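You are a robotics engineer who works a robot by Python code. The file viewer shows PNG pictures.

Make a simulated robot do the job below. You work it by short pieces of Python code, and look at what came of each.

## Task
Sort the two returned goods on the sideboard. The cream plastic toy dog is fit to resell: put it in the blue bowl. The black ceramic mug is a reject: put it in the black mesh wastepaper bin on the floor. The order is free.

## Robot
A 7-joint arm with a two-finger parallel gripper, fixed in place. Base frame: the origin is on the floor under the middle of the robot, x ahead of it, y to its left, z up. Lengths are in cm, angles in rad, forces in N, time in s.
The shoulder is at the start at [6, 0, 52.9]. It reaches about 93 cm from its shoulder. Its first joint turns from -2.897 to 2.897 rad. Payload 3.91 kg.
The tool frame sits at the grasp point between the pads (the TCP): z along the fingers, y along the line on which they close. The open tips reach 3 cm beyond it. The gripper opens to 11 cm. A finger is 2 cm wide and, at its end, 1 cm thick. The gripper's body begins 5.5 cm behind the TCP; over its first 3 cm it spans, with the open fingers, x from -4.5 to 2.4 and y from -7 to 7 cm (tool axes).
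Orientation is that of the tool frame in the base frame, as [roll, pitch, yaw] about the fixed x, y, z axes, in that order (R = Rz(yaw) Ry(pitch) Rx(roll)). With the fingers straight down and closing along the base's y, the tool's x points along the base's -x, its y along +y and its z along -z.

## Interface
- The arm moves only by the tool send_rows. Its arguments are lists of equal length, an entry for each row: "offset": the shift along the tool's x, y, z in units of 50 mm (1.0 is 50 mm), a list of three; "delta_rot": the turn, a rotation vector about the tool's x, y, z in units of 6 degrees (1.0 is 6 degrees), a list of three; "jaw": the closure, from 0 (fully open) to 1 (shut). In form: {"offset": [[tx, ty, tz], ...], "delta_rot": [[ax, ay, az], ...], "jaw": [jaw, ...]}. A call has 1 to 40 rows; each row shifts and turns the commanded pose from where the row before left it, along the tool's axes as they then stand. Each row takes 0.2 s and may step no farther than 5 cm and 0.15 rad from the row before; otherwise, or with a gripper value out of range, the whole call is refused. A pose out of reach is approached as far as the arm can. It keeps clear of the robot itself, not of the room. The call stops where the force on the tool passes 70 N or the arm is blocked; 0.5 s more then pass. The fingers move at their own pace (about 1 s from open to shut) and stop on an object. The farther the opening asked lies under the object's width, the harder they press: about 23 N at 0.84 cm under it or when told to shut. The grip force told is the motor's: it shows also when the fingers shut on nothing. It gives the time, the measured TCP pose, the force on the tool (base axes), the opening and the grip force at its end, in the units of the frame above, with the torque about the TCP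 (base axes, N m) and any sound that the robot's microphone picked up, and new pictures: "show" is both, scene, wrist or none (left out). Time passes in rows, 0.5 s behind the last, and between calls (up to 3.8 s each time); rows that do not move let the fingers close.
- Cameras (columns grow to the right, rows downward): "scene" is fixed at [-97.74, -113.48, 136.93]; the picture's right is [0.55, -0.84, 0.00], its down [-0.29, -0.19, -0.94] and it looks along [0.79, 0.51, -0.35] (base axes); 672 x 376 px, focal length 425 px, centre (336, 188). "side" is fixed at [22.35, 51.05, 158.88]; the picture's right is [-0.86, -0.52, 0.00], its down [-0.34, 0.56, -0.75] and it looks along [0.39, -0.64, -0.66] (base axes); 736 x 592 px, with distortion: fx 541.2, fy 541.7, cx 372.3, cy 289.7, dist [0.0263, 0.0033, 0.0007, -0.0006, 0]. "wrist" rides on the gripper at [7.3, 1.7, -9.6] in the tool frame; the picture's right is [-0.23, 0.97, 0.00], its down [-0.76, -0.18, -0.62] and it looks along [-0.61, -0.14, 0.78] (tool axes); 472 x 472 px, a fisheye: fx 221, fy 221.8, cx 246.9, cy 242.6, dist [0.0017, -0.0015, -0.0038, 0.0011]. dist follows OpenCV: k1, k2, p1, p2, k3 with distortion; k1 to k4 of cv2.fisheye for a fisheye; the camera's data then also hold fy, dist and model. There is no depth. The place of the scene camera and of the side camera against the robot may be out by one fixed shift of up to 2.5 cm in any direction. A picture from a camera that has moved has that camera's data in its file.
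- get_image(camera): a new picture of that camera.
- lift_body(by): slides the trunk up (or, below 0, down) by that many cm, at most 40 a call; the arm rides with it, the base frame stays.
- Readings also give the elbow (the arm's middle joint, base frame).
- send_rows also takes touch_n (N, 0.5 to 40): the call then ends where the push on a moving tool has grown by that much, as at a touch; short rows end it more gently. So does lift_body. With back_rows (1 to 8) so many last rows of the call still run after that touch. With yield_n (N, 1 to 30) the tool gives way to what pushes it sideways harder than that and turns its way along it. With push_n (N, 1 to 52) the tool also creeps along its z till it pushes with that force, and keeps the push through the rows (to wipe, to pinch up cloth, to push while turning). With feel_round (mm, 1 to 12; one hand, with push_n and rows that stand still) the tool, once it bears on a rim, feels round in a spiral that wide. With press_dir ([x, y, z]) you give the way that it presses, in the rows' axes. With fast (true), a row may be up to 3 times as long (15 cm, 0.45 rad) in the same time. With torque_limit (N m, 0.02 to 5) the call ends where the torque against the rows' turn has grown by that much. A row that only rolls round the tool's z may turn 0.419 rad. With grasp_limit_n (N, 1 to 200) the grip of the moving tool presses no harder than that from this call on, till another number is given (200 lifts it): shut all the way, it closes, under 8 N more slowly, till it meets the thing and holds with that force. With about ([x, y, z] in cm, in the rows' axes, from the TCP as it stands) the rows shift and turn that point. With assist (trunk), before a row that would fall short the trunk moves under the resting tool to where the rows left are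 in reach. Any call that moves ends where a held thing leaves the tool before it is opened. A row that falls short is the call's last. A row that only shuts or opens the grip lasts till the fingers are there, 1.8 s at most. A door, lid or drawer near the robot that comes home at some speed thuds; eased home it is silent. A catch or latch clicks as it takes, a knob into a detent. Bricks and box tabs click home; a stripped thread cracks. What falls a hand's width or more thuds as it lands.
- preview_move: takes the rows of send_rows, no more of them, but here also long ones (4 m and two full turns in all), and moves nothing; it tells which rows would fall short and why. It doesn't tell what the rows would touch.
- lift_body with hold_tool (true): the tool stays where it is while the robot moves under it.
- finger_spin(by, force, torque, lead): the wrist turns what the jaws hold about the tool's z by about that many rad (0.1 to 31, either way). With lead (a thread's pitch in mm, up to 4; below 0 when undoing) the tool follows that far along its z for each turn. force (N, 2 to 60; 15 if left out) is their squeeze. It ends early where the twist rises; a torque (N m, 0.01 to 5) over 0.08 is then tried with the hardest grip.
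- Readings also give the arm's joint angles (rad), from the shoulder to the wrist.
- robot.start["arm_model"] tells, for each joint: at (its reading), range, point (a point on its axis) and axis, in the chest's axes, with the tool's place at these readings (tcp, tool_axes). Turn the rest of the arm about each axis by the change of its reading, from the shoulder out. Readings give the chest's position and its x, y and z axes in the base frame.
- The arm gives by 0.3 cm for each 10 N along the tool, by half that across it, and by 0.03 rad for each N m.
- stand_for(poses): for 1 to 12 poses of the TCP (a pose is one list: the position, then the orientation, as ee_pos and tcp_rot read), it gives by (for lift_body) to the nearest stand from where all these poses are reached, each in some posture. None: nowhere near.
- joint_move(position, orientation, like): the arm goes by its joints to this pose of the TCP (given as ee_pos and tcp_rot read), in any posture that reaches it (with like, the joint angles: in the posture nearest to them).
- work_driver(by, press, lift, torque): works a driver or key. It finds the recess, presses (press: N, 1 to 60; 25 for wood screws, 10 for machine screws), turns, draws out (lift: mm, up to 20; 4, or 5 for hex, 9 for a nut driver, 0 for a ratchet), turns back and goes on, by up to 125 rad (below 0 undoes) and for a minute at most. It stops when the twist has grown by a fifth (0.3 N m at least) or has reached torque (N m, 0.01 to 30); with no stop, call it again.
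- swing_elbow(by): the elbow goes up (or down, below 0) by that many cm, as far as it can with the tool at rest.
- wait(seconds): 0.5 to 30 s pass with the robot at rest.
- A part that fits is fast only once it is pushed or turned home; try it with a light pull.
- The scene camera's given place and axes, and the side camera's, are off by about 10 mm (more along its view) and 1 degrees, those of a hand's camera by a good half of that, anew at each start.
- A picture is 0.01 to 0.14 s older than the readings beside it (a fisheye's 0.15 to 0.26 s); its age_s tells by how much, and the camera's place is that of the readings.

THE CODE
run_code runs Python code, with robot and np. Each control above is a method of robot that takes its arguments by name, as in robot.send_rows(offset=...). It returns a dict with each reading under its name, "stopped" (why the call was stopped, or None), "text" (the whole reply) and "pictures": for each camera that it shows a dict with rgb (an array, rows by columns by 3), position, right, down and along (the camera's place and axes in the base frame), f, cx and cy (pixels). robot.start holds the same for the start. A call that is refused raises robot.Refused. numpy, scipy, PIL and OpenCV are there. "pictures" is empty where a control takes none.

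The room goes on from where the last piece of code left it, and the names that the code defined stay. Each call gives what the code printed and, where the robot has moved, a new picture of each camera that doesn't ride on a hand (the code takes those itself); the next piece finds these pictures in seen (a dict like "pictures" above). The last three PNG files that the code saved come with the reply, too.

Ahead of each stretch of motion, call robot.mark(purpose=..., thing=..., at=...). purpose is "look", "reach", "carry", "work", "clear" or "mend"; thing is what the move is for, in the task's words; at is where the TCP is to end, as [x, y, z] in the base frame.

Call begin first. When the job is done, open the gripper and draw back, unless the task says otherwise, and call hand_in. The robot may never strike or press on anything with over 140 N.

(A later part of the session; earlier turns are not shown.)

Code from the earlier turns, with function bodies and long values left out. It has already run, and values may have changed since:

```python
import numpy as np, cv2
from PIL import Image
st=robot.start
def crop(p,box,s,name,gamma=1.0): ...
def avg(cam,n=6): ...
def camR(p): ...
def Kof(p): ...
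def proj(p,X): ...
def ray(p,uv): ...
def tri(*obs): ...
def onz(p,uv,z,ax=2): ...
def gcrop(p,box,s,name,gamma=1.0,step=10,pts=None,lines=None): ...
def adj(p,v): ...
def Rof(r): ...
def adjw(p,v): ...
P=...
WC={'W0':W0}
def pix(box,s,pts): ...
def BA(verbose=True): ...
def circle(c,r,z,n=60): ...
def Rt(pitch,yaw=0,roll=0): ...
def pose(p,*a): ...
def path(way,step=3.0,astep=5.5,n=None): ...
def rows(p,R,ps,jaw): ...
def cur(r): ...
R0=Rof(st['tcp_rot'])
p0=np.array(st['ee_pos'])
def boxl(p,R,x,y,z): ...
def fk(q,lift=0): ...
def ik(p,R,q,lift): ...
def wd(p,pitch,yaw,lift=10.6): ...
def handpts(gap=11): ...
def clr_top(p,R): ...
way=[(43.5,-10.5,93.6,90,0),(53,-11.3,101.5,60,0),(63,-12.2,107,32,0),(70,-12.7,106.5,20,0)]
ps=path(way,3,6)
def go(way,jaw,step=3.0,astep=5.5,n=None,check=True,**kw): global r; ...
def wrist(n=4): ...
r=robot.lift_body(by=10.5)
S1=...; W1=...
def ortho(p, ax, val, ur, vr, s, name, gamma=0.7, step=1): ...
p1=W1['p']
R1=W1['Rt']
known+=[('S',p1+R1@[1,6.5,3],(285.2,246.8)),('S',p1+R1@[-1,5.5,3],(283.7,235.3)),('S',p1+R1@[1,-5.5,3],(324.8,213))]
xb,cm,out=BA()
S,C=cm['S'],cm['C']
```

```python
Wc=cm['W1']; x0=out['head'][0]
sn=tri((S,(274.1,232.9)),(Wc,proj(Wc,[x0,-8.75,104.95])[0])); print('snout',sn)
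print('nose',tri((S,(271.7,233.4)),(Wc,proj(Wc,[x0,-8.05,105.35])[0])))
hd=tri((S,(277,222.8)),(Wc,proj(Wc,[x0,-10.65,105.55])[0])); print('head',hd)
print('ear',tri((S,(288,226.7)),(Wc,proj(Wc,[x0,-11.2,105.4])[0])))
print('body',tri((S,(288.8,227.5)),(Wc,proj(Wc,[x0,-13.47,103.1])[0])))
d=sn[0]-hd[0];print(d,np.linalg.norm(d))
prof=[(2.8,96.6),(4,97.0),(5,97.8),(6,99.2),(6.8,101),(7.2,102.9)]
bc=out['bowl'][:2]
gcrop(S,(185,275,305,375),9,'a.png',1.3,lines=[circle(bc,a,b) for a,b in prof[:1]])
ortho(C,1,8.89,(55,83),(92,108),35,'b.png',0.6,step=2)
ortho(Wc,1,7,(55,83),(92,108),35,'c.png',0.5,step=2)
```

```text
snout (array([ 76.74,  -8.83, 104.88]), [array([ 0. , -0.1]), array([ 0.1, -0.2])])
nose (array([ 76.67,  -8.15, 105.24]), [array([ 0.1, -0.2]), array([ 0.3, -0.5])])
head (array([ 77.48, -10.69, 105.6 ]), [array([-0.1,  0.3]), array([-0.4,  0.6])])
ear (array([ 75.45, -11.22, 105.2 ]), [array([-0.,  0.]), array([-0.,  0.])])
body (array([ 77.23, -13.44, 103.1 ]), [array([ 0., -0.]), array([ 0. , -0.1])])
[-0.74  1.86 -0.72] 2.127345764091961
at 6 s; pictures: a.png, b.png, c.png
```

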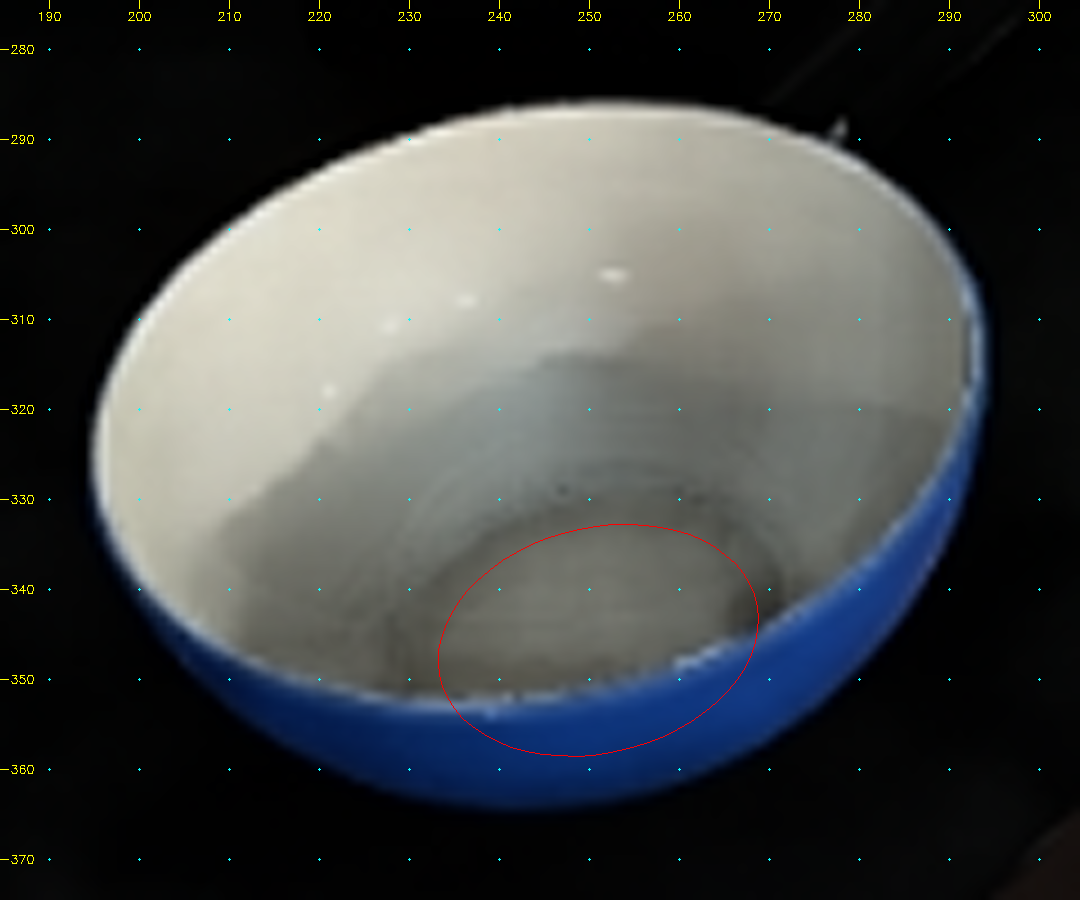

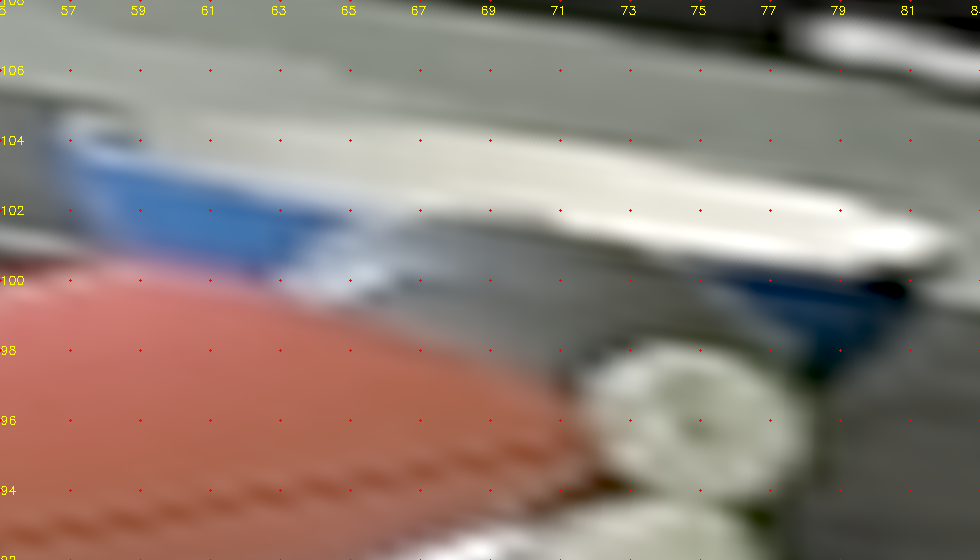

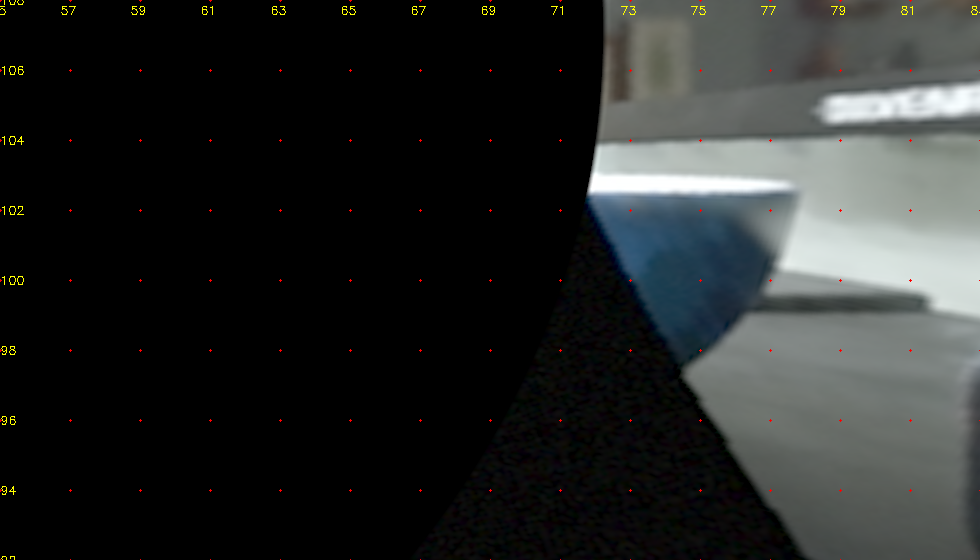

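```python
def cur(r):
    R=Rof(r['tcp_rot']); z=R[:,2]
    if abs(z[2])<.9:
        yaw=np.degrees(np.arctan2(z[1],z[0])); pt=np.degrees(-np.arcsin(z[2])); M=Rt(pt,yaw).T@R; ro=np.degrees(np.arctan2(M[1,0],M[0,0]))
    else:
        y=R[:,1]; yw=np.arctan2(-y[0],y[1]); h=np.array([np.cos(yw),np.sin(yw),0]); pt=np.degrees(np.arctan2(-z[2],z@h)); yaw=np.degrees(yw); ro=0
    return list(r['ee_pos'])+[pt,yaw,ro]
def sph(c,rad,n=300):
    i=np.arange(n)+.5; ph=np.arccos(1-2*i/n); th=np.pi*(1+5**.5)*i
    return np.array(c)+np.c_[np.cos(th)*np.sin(ph),np.sin(th)*np.sin(ph),np.cos(ph)]*rad
HD,SN=hd[0],sn[0]
parts=dict(head=sph(HD,1.75),snout=sph(SN,.75),body=sph((77.25,-13.45,103.1),np.array([1.5,2.5,1.4]),800),
  tail=np.vstack([sph(np.array([77.2,-15.7,103.7])*(1-a)+a*np.array([77.17,-16.35,105.5]),.42,40) for a in np.linspace(0,1,6)]),
  ear=sph((75.6,-11.2,105.3),np.array([.4,.65,1.2])),
  legs=np.vstack([circle((x,y),.6,z,12) for x in(76.2,78.3) for y in(-11.55,-15.1) for z in(100.4,101.4,102.4)]))
def fdist(X,p,R,gap):
    Y=(X-p)@R; o=[]
    for s in(1,-1):
        dd=[]
        for z0,z1,t in((0.3,3,1),(-5.5,.3,1.5)):
            e=np.c_[abs(Y[:,0])-1,np.maximum(gap/2-s*Y[:,1],s*Y[:,1]-gap/2-t),np.maximum(z0-Y[:,2],Y[:,2]-z1)]
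            dd.append((np.linalg.norm(np.maximum(e,0),axis=1)+np.minimum(e.max(1),0)).min())
        o.append(round(min(dd),2))
    return o
for o in [(15,8,-14),(14,10,-14),(16,5,-12),(15,8,-10)]:
    R=Rt(*o); y=R[:,1]; mid=((HD-1.75*y)+(SN+.75*y))/2; p=mid-1.5*R[:,2]
    print(o,p.round(2),'wd',round(wd(p,*o[:2],10.5),2),'head',((HD-p)@R).round(2),'snout',((SN-p)@R).round(2),{k:[float(a) for a in fdist(v,p,R,6.3)] for k,v in parts.items()})
og=(15,8,-13);Rg=Rt(*og);y=Rg[:,1];pg=((HD-1.75*y)+(SN+.75*y))/2-1.5*Rg[:,2]
DOG=(np.vstack(list(parts.values()))-pg)@Rg; FEET=(np.array([(x,y,100.4) for x in(76.2,78.3) for y in(-11.55,-15.1)])-pg)@Rg
pr=np.array([(0,96.8),(3.2,96.8),(4.2,97.5),(5.1,98.5),(6,99.8),(6.7,101.2),(7.15,102.8)])
prd=np.vstack([np.c_[np.linspace(0,7.15,80)+w,np.interp(np.linspace(0,7.15,80),*pr.T)] for w in(0,.4)])
def bowlclr(X):
    q=np.c_[np.linalg.norm(X[:,:2]-bc,axis=1),X[:,2]]; D=np.linalg.norm(q[:,None]-prd[None],axis=2).min(1); return D.min(),D.argmin()
def place(o,dx,dy):
    R=Rt(*o); f=(FEET@R.T).mean(0); p=np.r_[bc+[dx,dy]-f[:2],100.]
    X=p+DOG@R.T; p[2]+=(np.interp(np.linalg.norm(X[:,:2]-bc,axis=1),*pr.T)-X[:,2]).max()
    H=handpts(5.6); c,i=bowlclr(p+H@R.T); up=R@Rg.T@[0,0,1]
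    F=p+FEET@R.T
    return p.round(2),round(c,2),H[i].round(1),'tilt',round(np.degrees(np.arccos(up[2]))),'feet',(F[:,2]-np.interp(np.linalg.norm(F[:,:2]-bc,axis=1),*pr.T)).round(1),round(wd(p,*o[:2],10.5),1)
for o in [(27,8,-13),(30,8,-13),(33,8,-13),(30,8,-8),(33,8,-8),(36,8,-10)]:
    for dx,dy in[(0,-1),(0,-1.6),(-.7,-1.3),(.7,-1.3)]: print(o,dx,dy,*place(o,dx,dy))
```

```text
(15, 8, -14) [ 75.77 -10.44 105.75] wd 70.52 head [-0.16 -0.54  1.64] snout [0.16 1.54 1.36] {'head': [1.95, 0.86], 'snout': [0.86, 3.94], 'body': [3.55, 0.67], 'tail': [7.82, 0.94], 'ear': [3.05, 1.88], 'legs': [3.67, 2.67]}
(14, 10, -14) [ 75.79 -10.49 105.72] wd 70.44 head [-0.15 -0.55  1.61] snout [0.15 1.55 1.39] {'head': [1.95, 0.85], 'snout': [0.85, 3.95], 'body': [3.55, 0.71], 'tail': [7.79, 0.89], 'ear': [3.0, 1.94], 'legs': [3.63, 2.72]}
(16, 5, -12) [ 75.74 -10.37 105.75] wd 70.53 head [-0.22 -0.53  1.68] snout [0.22 1.53 1.32] {'head': [1.94, 0.88], 'snout': [0.88, 3.93], 'body': [3.62, 0.49], 'tail': [7.91, 1.05], 'ear': [3.17, 1.78], 'legs': [3.79, 2.43]}
(15, 8, -10) [ 75.77 -10.45 105.71] wd 70.49 head [-0.23 -0.53  1.64] snout [0.23 1.53 1.36] {'head': [1.94, 0.88], 'snout': [0.87, 3.93], 'body': [3.68, 0.41], 'tail': [7.93, 0.84], 'ear': [3.12, 1.86], 'legs': [3.83, 2.36]}
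(27, 8, -13) 0 -1 [ 68.38  10.94 102.69] 0.02 [ 1.   4.3 -4. ] tilt 12 feet [0.6 0.7 0.2 0.3] 66.4
(27, 8, -13) 0 -1.6 [ 68.38  10.34 103.09] 0.17 [ 2.4  3.4 -5.5] tilt 12 feet [1.  0.9 0.6 0.5] 66.6
(27, 8, -13) -0.7 -1.3 [ 67.68  10.64 102.77] 0.06 [ 1.   4.3 -2.5] tilt 12 feet [0.7 0.6 0.3 0.4] 65.9
(27, 8, -13) 0.7 -1.3 [ 69.08  10.64 103.11] 0.05 [ 2.4  3.9 -5.5] tilt 12 feet [1.  1.1 0.6 0.5] 67.1
(30, 8, -13) 0 -1 [ 68.66  10.98 102.73] 0.02 [1.  3.8 3. ] tilt 15 feet [0.7 0.8 0.2 0.3] 67.6
(30, 8, -13) 0 -1.6 [ 68.66  10.38 103.13] 0.39 [ 2.4  3.9 -5.5] tilt 15 feet [1.1 1.  0.6 0.5] 67.9
(30, 8, -13) -0.7 -1.3 [ 67.96  10.68 102.81] 0.16 [ 1.   4.3 -3. ] tilt 15 feet [0.8 0.7 0.2 0.4] 67.2
(30, 8, -13) 0.7 -1.3 [ 69.36  10.68 103.16] 0.27 [-1.   3.8  3. ] tilt 15 feet [1.1 1.3 0.6 0.5] 68.4
(33, 8, -13) 0 -1 [ 68.94  11.02 102.79] 0.03 [1.  3.8 3. ] tilt 18 feet [0.8 1.  0.2 0.3] 68.9
(33, 8, -13) 0 -1.6 [ 68.94  10.42 103.15] 0.62 [-1.   3.8  3. ] tilt 18 feet [1.2 1.1 0.5 0.5] 69.1
(33, 8, -13) -0.7 -1.3 [ 68.24  10.72 102.83] 0.18 [ 1.   4.3 -3. ] tilt 18 feet [0.9 0.8 0.2 0.4] 68.5
(33, 8, -13) 0.7 -1.3 [ 69.64  10.72 103.19] 0.15 [-1.   3.8  3. ] tilt 18 feet [1.2 1.4 0.6 0.5] 69.7
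(30, 8, -8) 0 -1 [ 68.85  10.56 103.13] 0.5 [1.  3.8 3. ] tilt 16 feet [1.  0.9 0.5 0.3] 68.0
(30, 8, -8) 0 -1.6 [ 68.85   9.96 103.53] 0.93 [ 2.4  4.3 -5.5] tilt 16 feet [1.4 1.1 0.9 0.5] 68.2
(30, 8, -8) -0.7 -1.3 [ 68.15  10.26 103.22] 0.69 [ 1.   4.3 -3. ] tilt 16 feet [1.1 0.8 0.6 0.4] 67.6
(30, 8, -8) 0.7 -1.3 [ 69.55  10.26 103.53] 0.62 [-1.   3.8  3. ] tilt 16 feet [1.4 1.3 0.9 0.5] 68.7
(33, 8, -8) 0 -1 [ 69.14  10.6  103.13] 0.38 [-1.   3.8  3. ] tilt 19 feet [1.1 1.  0.4 0.3] 69.3
(33, 8, -8) 0 -1.6 [ 69.14  10.   103.53] 1.02 [-1.   3.8  3. ] tilt 19 feet [1.5 1.2 0.8 0.5] 69.5
(33, 8, -8) -0.7 -1.3 [ 68.44  10.3  103.23] 0.86 [1.  3.8 3. ] tilt 19 feet [1.2 0.9 0.5 0.4] 68.8
(33, 8, -8) 0.7 -1.3 [ 69.84  10.3  103.54] 0.44 [-1.   3.8  3. ] tilt 19 feet [1.5 1.4 0.9 0.5] 70.0
(36, 8, -10) 0 -1 [ 69.35  10.81 103.  ] 0.08 [-1.   3.8  3. ] tilt 21 feet [1.1 1.1 0.3 0.3] 70.4
(36, 8, -10) 0 -1.6 [ 69.35  10.21 103.38] 0.72 [-1.   3.8  3. ] tilt 21 feet [1.5 1.3 0.7 0.5] 70.6
(36, 8, -10) -0.7 -1.3 [ 68.65  10.51 103.07] 0.58 [1.  3.8 3. ] tilt 21 feet [1.2 1.  0.4 0.4] 69.9
(36, 8, -10) 0.7 -1.3 [ 70.05  10.51 103.41] 0.15 [-1.   3.8  3. ] tilt 21 feet [1.5 1.5 0.7 0.5] 71.1
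at 6 s; pictures: none, as the robot has not moved
```

```python
og=(16,8,-14);Rg=Rt(*og);y=Rg[:,1];pg=((HD-1.75*y)+(SN+.75*y))/2-1.6*Rg[:,2]
print(pg,wd(pg,*og[:2],10.5))
robot.mark(purpose='reach',thing='cream plastic toy dog',at=pg.round(1).tolist())
go([list(pg-3.2*Rg[:,2])+list(og)],1-6.3/11,1.0,4)
W2=wrist(); S2=avg('side',4)
aS=lambda s:adj(s,np.r_[xb[0:3]+xb[18:21],xb[3:6]]); aC=lambda s:adj(s,np.r_[xb[6:9]+xb[18:21],xb[9:12]]); aW=lambda w:adjw(w,xb[12:18])
def fl(p,R,g): return boxl(p,R,(-1,1),(g/2,g/2+1),(3,-4))+boxl(p,R,(-1,1),(-g/2,-g/2-1),(3,-4))
L=fl(W2['p'],W2['Rt'],r['finger_gap'])
gcrop(aW(W2),(160,120,360,300),6,'a.png',0.7,lines=L,pts=[HD,SN,out['tail']])
gcrop(aS(S2),(250,185,350,265),11,'b.png',0.6,lines=L,pts=[HD,SN,out['tail']])
```

```text
[ 75.68748559 -10.44983705 105.7972949 ] 70.79537449789757
t: 7.8
ee_pos: [72.59, -10.98, 106.6]
tcp_rot: [-2.417, 1.204, -2.252]
force: [-0.5, 0.8, 0.0]
wrist_torque: [-0.02, 0.02, -0.03]
finger_gap: 6.33
grip_force: 0.1
joint angles: [0.438, 0.4, 0.288, 0.819, 0.401, 0.721, -0.752]
elbow: [22.6, -6.66, 96.55]
joints allow a turn about the tool's z of: [3.84, -2.618]
trunk travel left (down, up): [-18.9, 0.1]
chest position: [0.11, 0.06, 63.38]
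chest axes: [[1.0, 0.0, -0.0023], [0.0, 1.0, -0.0002], [0.0023, 0.0002, 1.0]]
now [ 72.59 -10.98 106.6   15.58   7.49 -14.29] stopped None
at 8 s; pictures: scene, side, a.png, b.png
```

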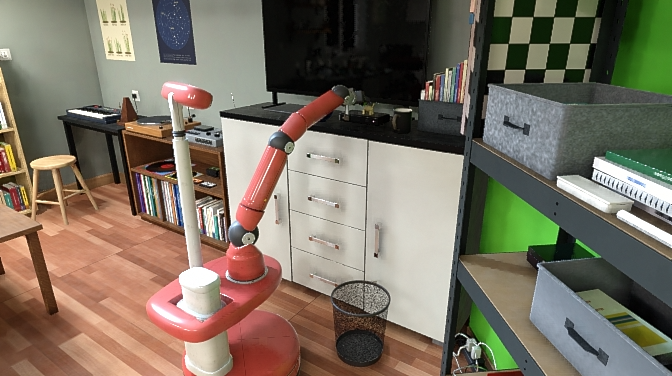

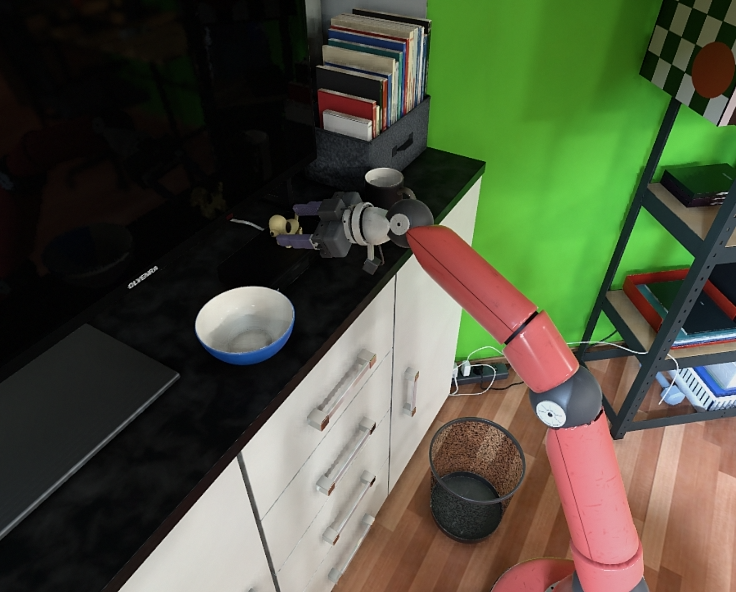

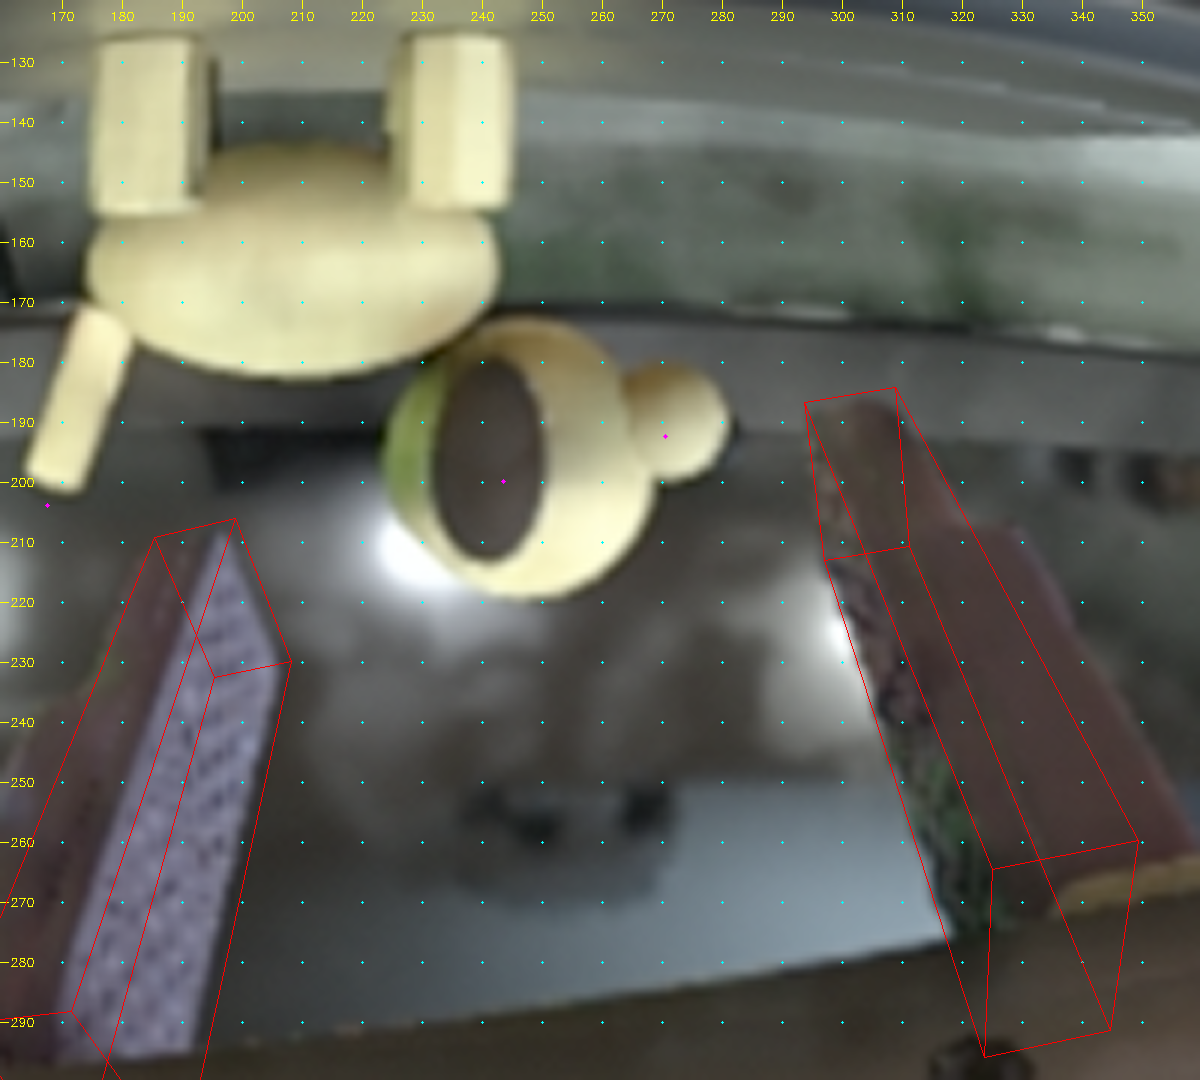

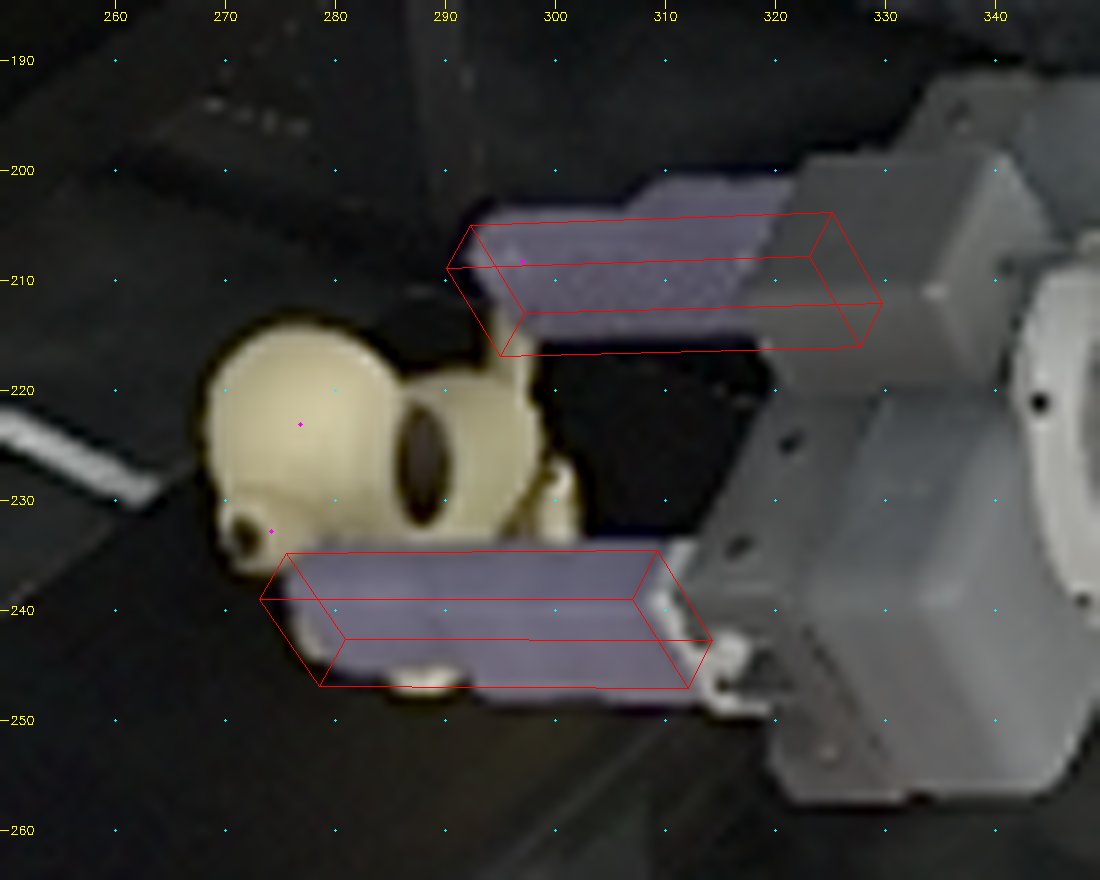

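```python
HD2=tri((S,(277,222.8)),(aW(W2),(246,196)));SN2=tri((S,(274.1,232.9)),(aW(W2),(271.2,190.2)));print(HD2,SN2)
pg=pg+np.array([0.1,0.1,-0.25])
go([list(pg)+list(og)],1-6.3/11,1.0,4,n=4)
def still(n,jaw,**kw):
    global r
    r=robot.send_rows(offset=[[0,0,0]]*n,delta_rot=[[0,0,0]]*n,jaw=[float(jaw)]*n,**kw); print(r['text'])
W3=wrist(3); S3=avg('side',3)
L=fl(W3['p'],W3['Rt'],r['finger_gap'])
gcrop(aW(W3),(140,120,360,320),5,'a.png',0.7,lines=L,pts=[HD2[0],SN2[0]])
gcrop(aS(S3),(250,185,350,265),11,'b.png',0.6,lines=L,pts=[HD2[0],SN2[0]])
print((HD2[0]-W3['p'])@W3['Rt'],(SN2[0]-W3['p'])@W3['Rt'])
```

```text
(array([ 77.51, -10.63, 105.46]), [array([-0.4,  1. ]), array([-1.8,  1.9])]) (array([ 76.78,  -8.81, 104.78]), [array([-0.1,  0.3]), array([-0.6,  0.6])])
t: 9.0
ee_pos: [75.91, -10.24, 105.51]
tcp_rot: [-2.442, 1.202, -2.267]
force: [-0.8, 0.5, -0.3]
wrist_torque: [-0.01, 0.01, 0.0]
finger_gap: 6.33
grip_force: 0.0
joint angles: [0.363, 0.51, 0.255, 0.665, 0.34, 0.757, -0.696]
elbow: [26.44, -6.75, 94.47]
joints allow a turn about the tool's z of: [3.84, -2.443]
trunk travel left (down, up): [-18.9, 0.1]
chest position: [0.12, 0.06, 63.38]
chest axes: [[1.0, 0.0, -0.0026], [0.0, 1.0, -0.0004], [0.0026, 0.0004, 1.0]]
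now [ 75.91 -10.24 105.51  16.01   8.05 -13.97] stopped None
[-0.21538802 -0.68247938  1.48405859] [0.08424523 1.35447526 1.22188359]
at 9 s; pictures: scene, side, a.png, b.png
```

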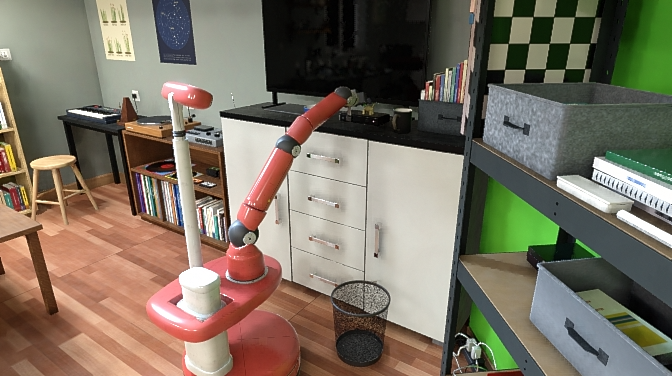

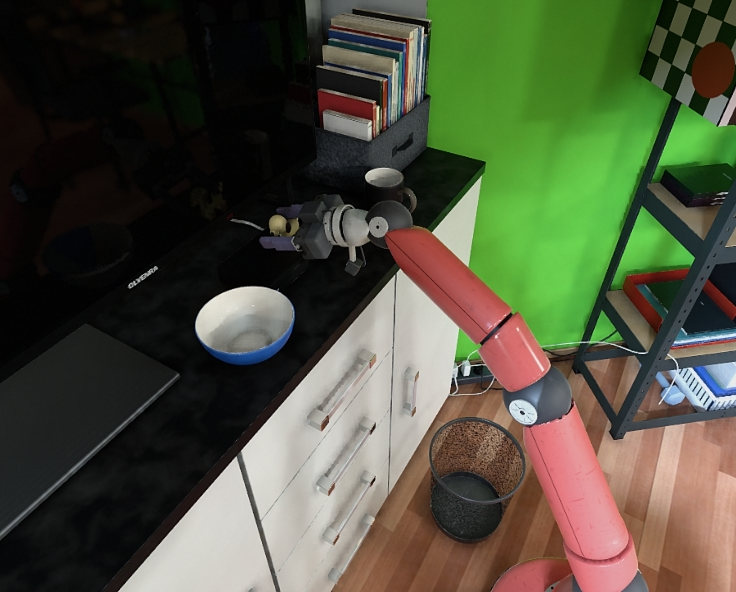

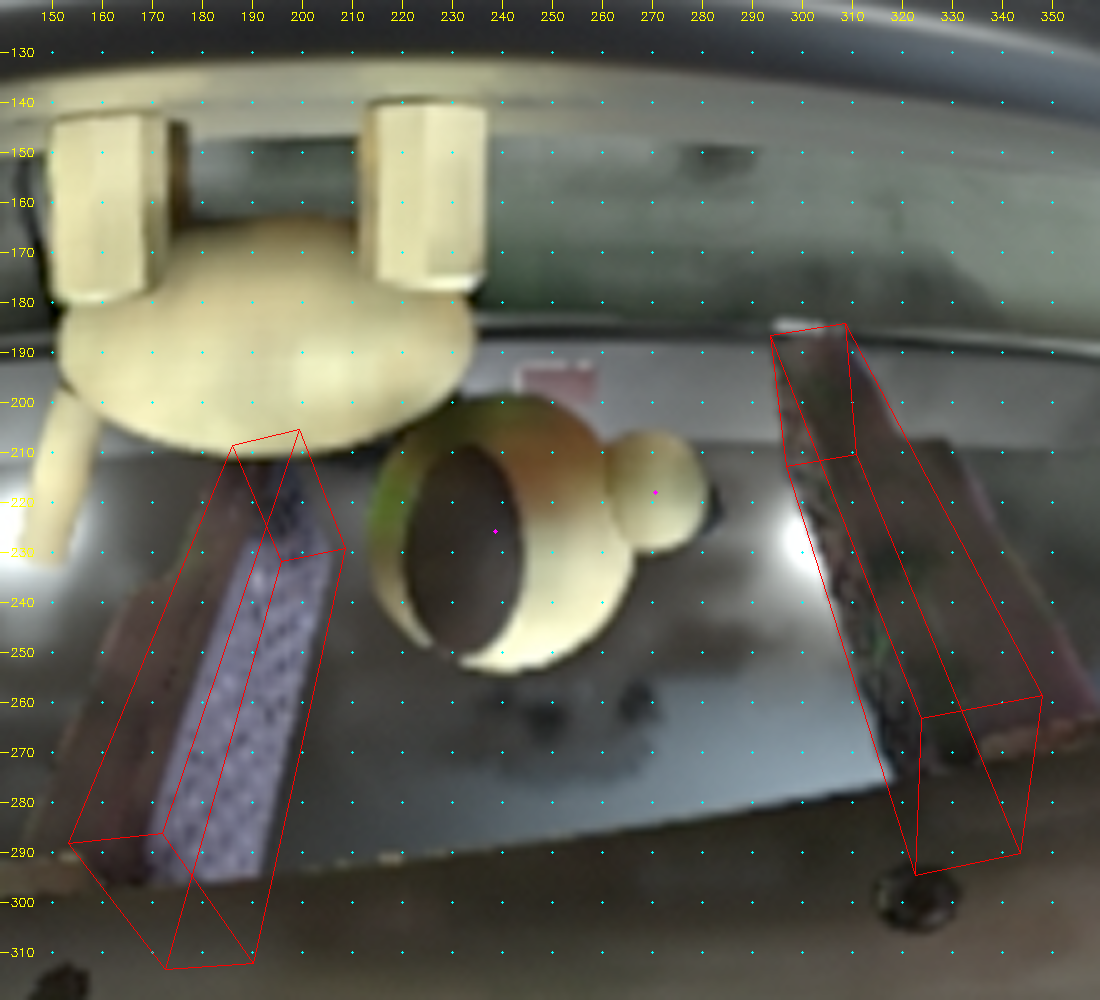

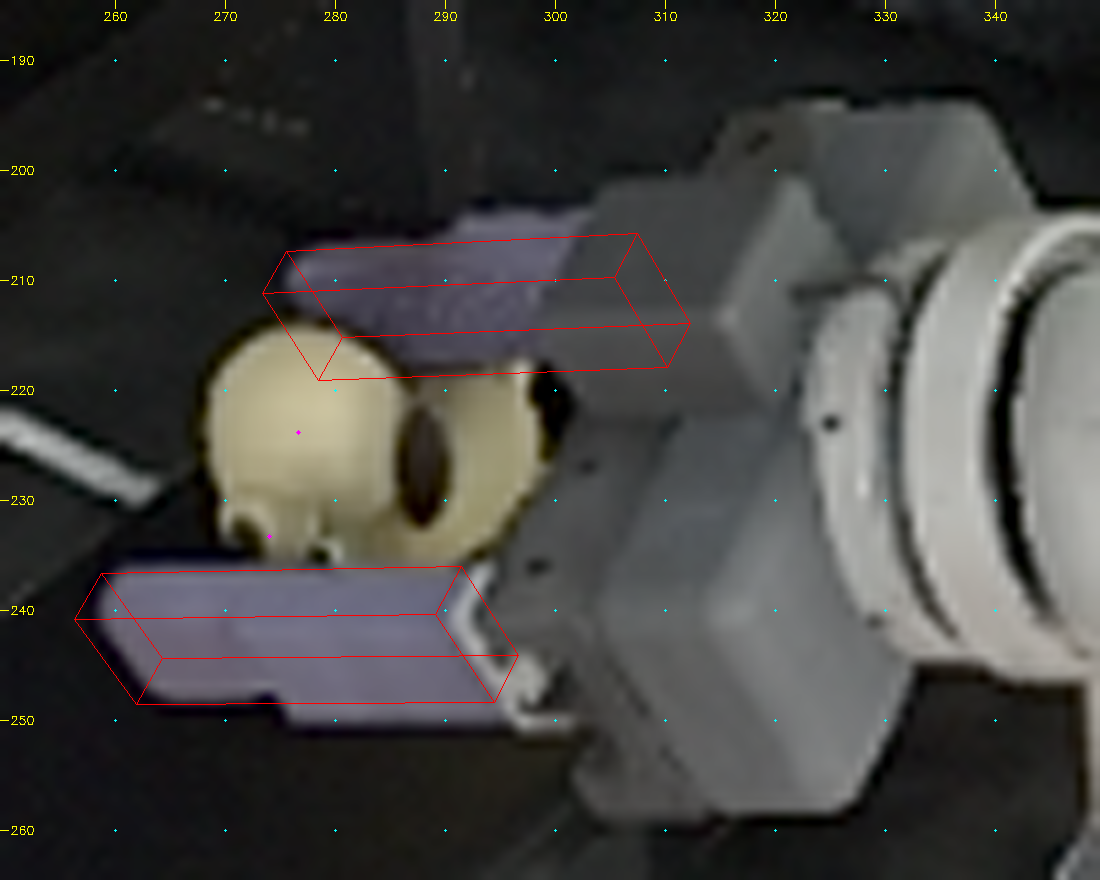

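```python
still(2,1,grasp_limit_n=12)
W4=wrist(3); S4=avg('side',3)
L=fl(W4['p'],W4['Rt'],r['finger_gap'])
gcrop(aW(W4),(140,120,360,320),5,'a.png',0.7,lines=L,pts=[HD2[0],SN2[0]])
gcrop(aS(S4),(250,185,350,265),11,'b.png',0.6,lines=L,pts=[HD2[0],SN2[0]])
```

```text
t: 10.3
ee_pos: [75.93, -10.26, 105.6]
tcp_rot: [-2.453, 1.197, -2.278]
force: [-0.2, -0.3, -0.2]
mean force: [0.16, -0.05, 0.02]
wrist_torque: [0.02, 0.01, 0.02]
finger_gap: 4.62
grip_force: 11.0
joint angles: [0.358, 0.518, 0.25, 0.648, 0.335, 0.771, -0.689]
elbow: [26.96, -6.96, 93.89]
joints allow a turn about the tool's z of: [3.84, -2.443]
trunk travel left (down, up): [-18.9, 0.1]
chest position: [0.14, 0.06, 63.38]
chest axes: [[1.0, 0.0, -0.0028], [0.0, 1.0, -0.0003], [0.0028, 0.0003, 1.0]]
at 10 s; pictures: scene, side, a.png, b.png
```

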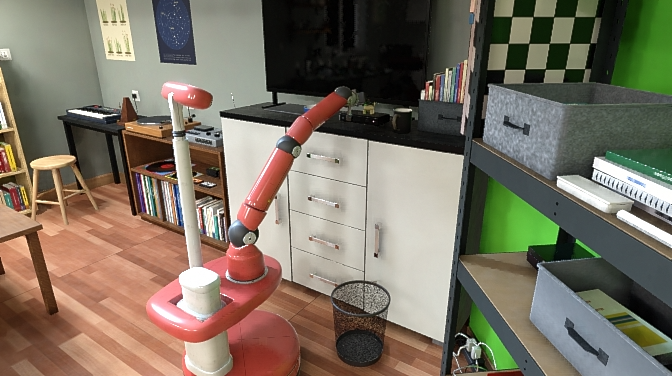

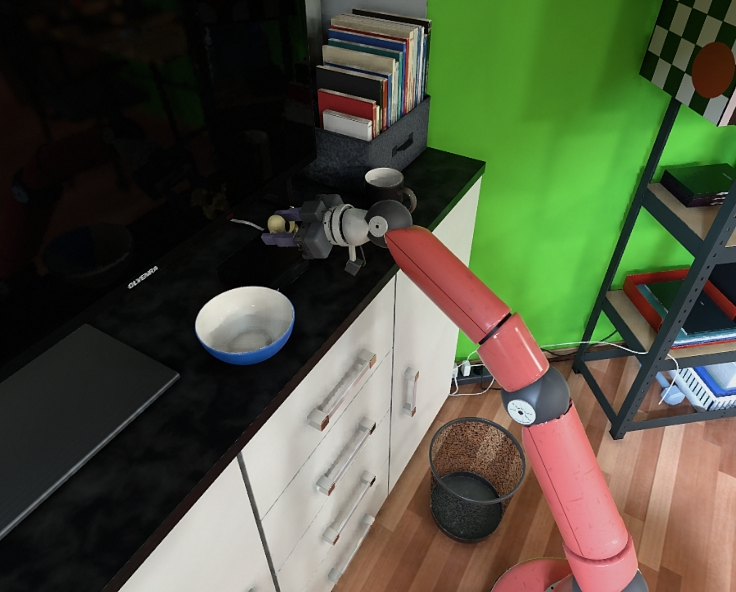

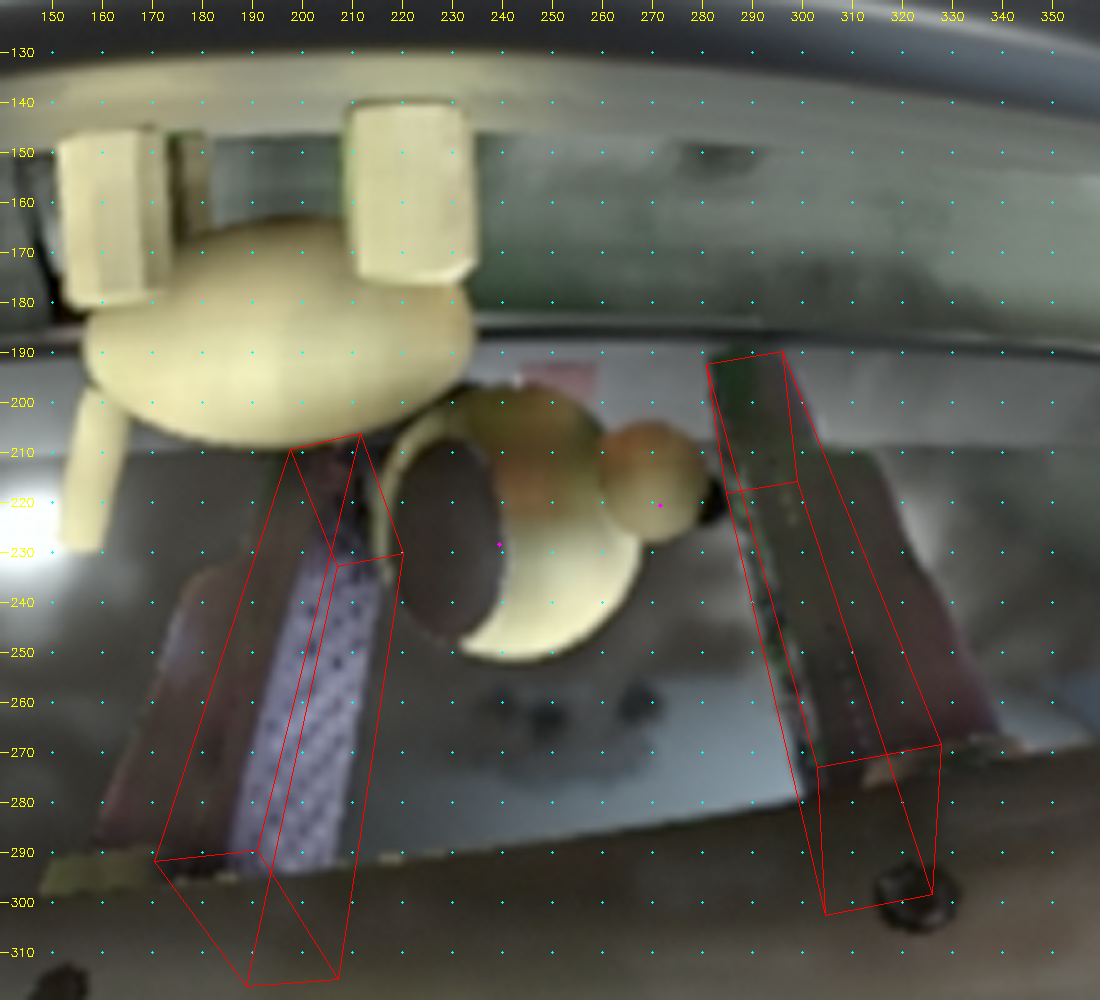

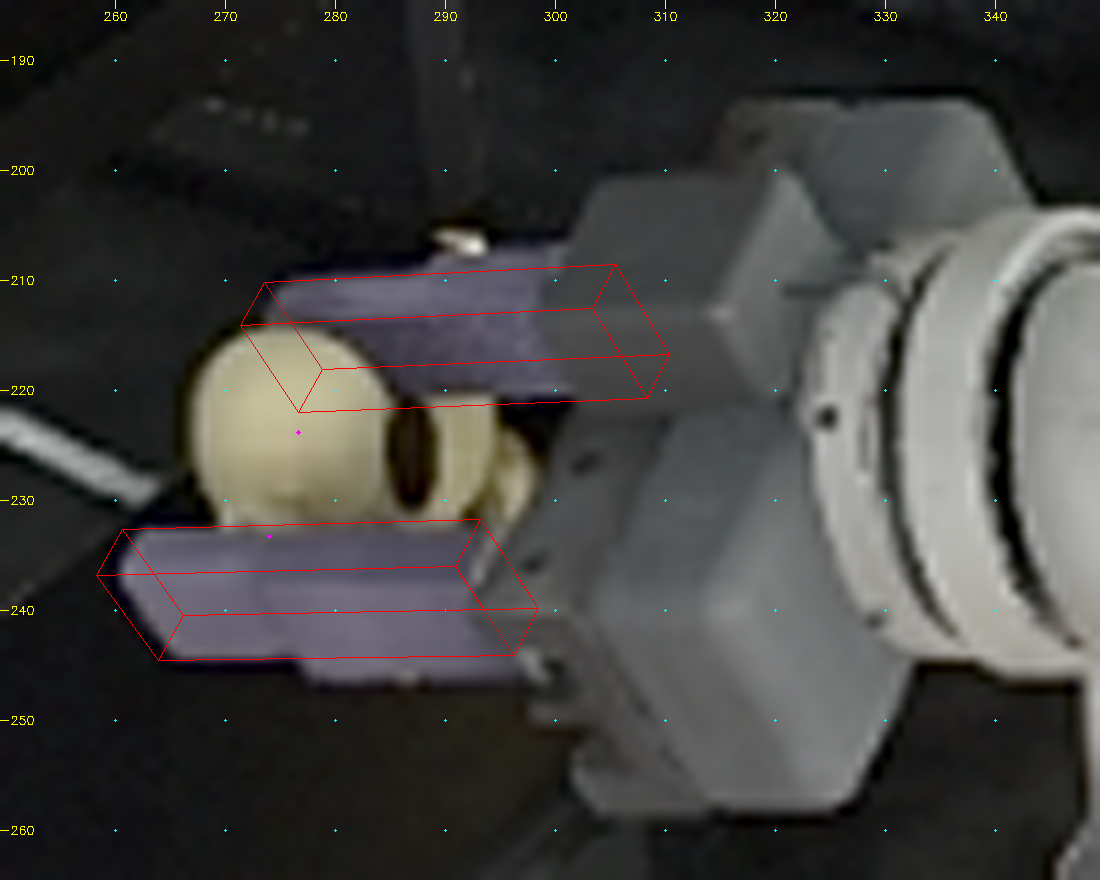

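```python
robot.mark(purpose='carry',thing='cream plastic toy dog',at=[68.3,10.2,103.3])
go([(75.3,-10.2,106.6,16,8,-14),(74.3,-9.8,107.6,16,8,-14)],1,1.0,4,n=4)
W5=wrist(3); S5=avg('side',3)
L=fl(W5['p'],W5['Rt'],r['finger_gap'])
gcrop(aW(W5),(140,120,360,320),5,'a.png',0.7,lines=L)
gcrop(aS(S5),(250,185,350,265),11,'b.png',0.6,lines=L)
```

```text
t: 11.6
ee_pos: [74.32, -9.77, 107.49]
tcp_rot: [-2.448, 1.204, -2.273]
force: [0.1, 0.4, -1.0]
wrist_torque: [0.02, 0.0, 0.01]
finger_gap: 4.62
grip_force: 11.1
joint angles: [0.36, 0.485, 0.246, 0.641, 0.333, 0.801, -0.67]
elbow: [25.82, -6.49, 94.97]
joints allow a turn about the tool's z of: [3.84, -2.443]
trunk travel left (down, up): [-18.9, 0.1]
chest position: [0.13, 0.06, 63.38]
chest axes: [[1.0, 0.0, -0.0026], [0.0, 1.0, -0.0003], [0.0026, 0.0003, 1.0]]
now [ 74.32  -9.77 107.49  16.01   8.08 -13.8 ] stopped None
at 12 s; pictures: scene, side, a.png, b.png
```

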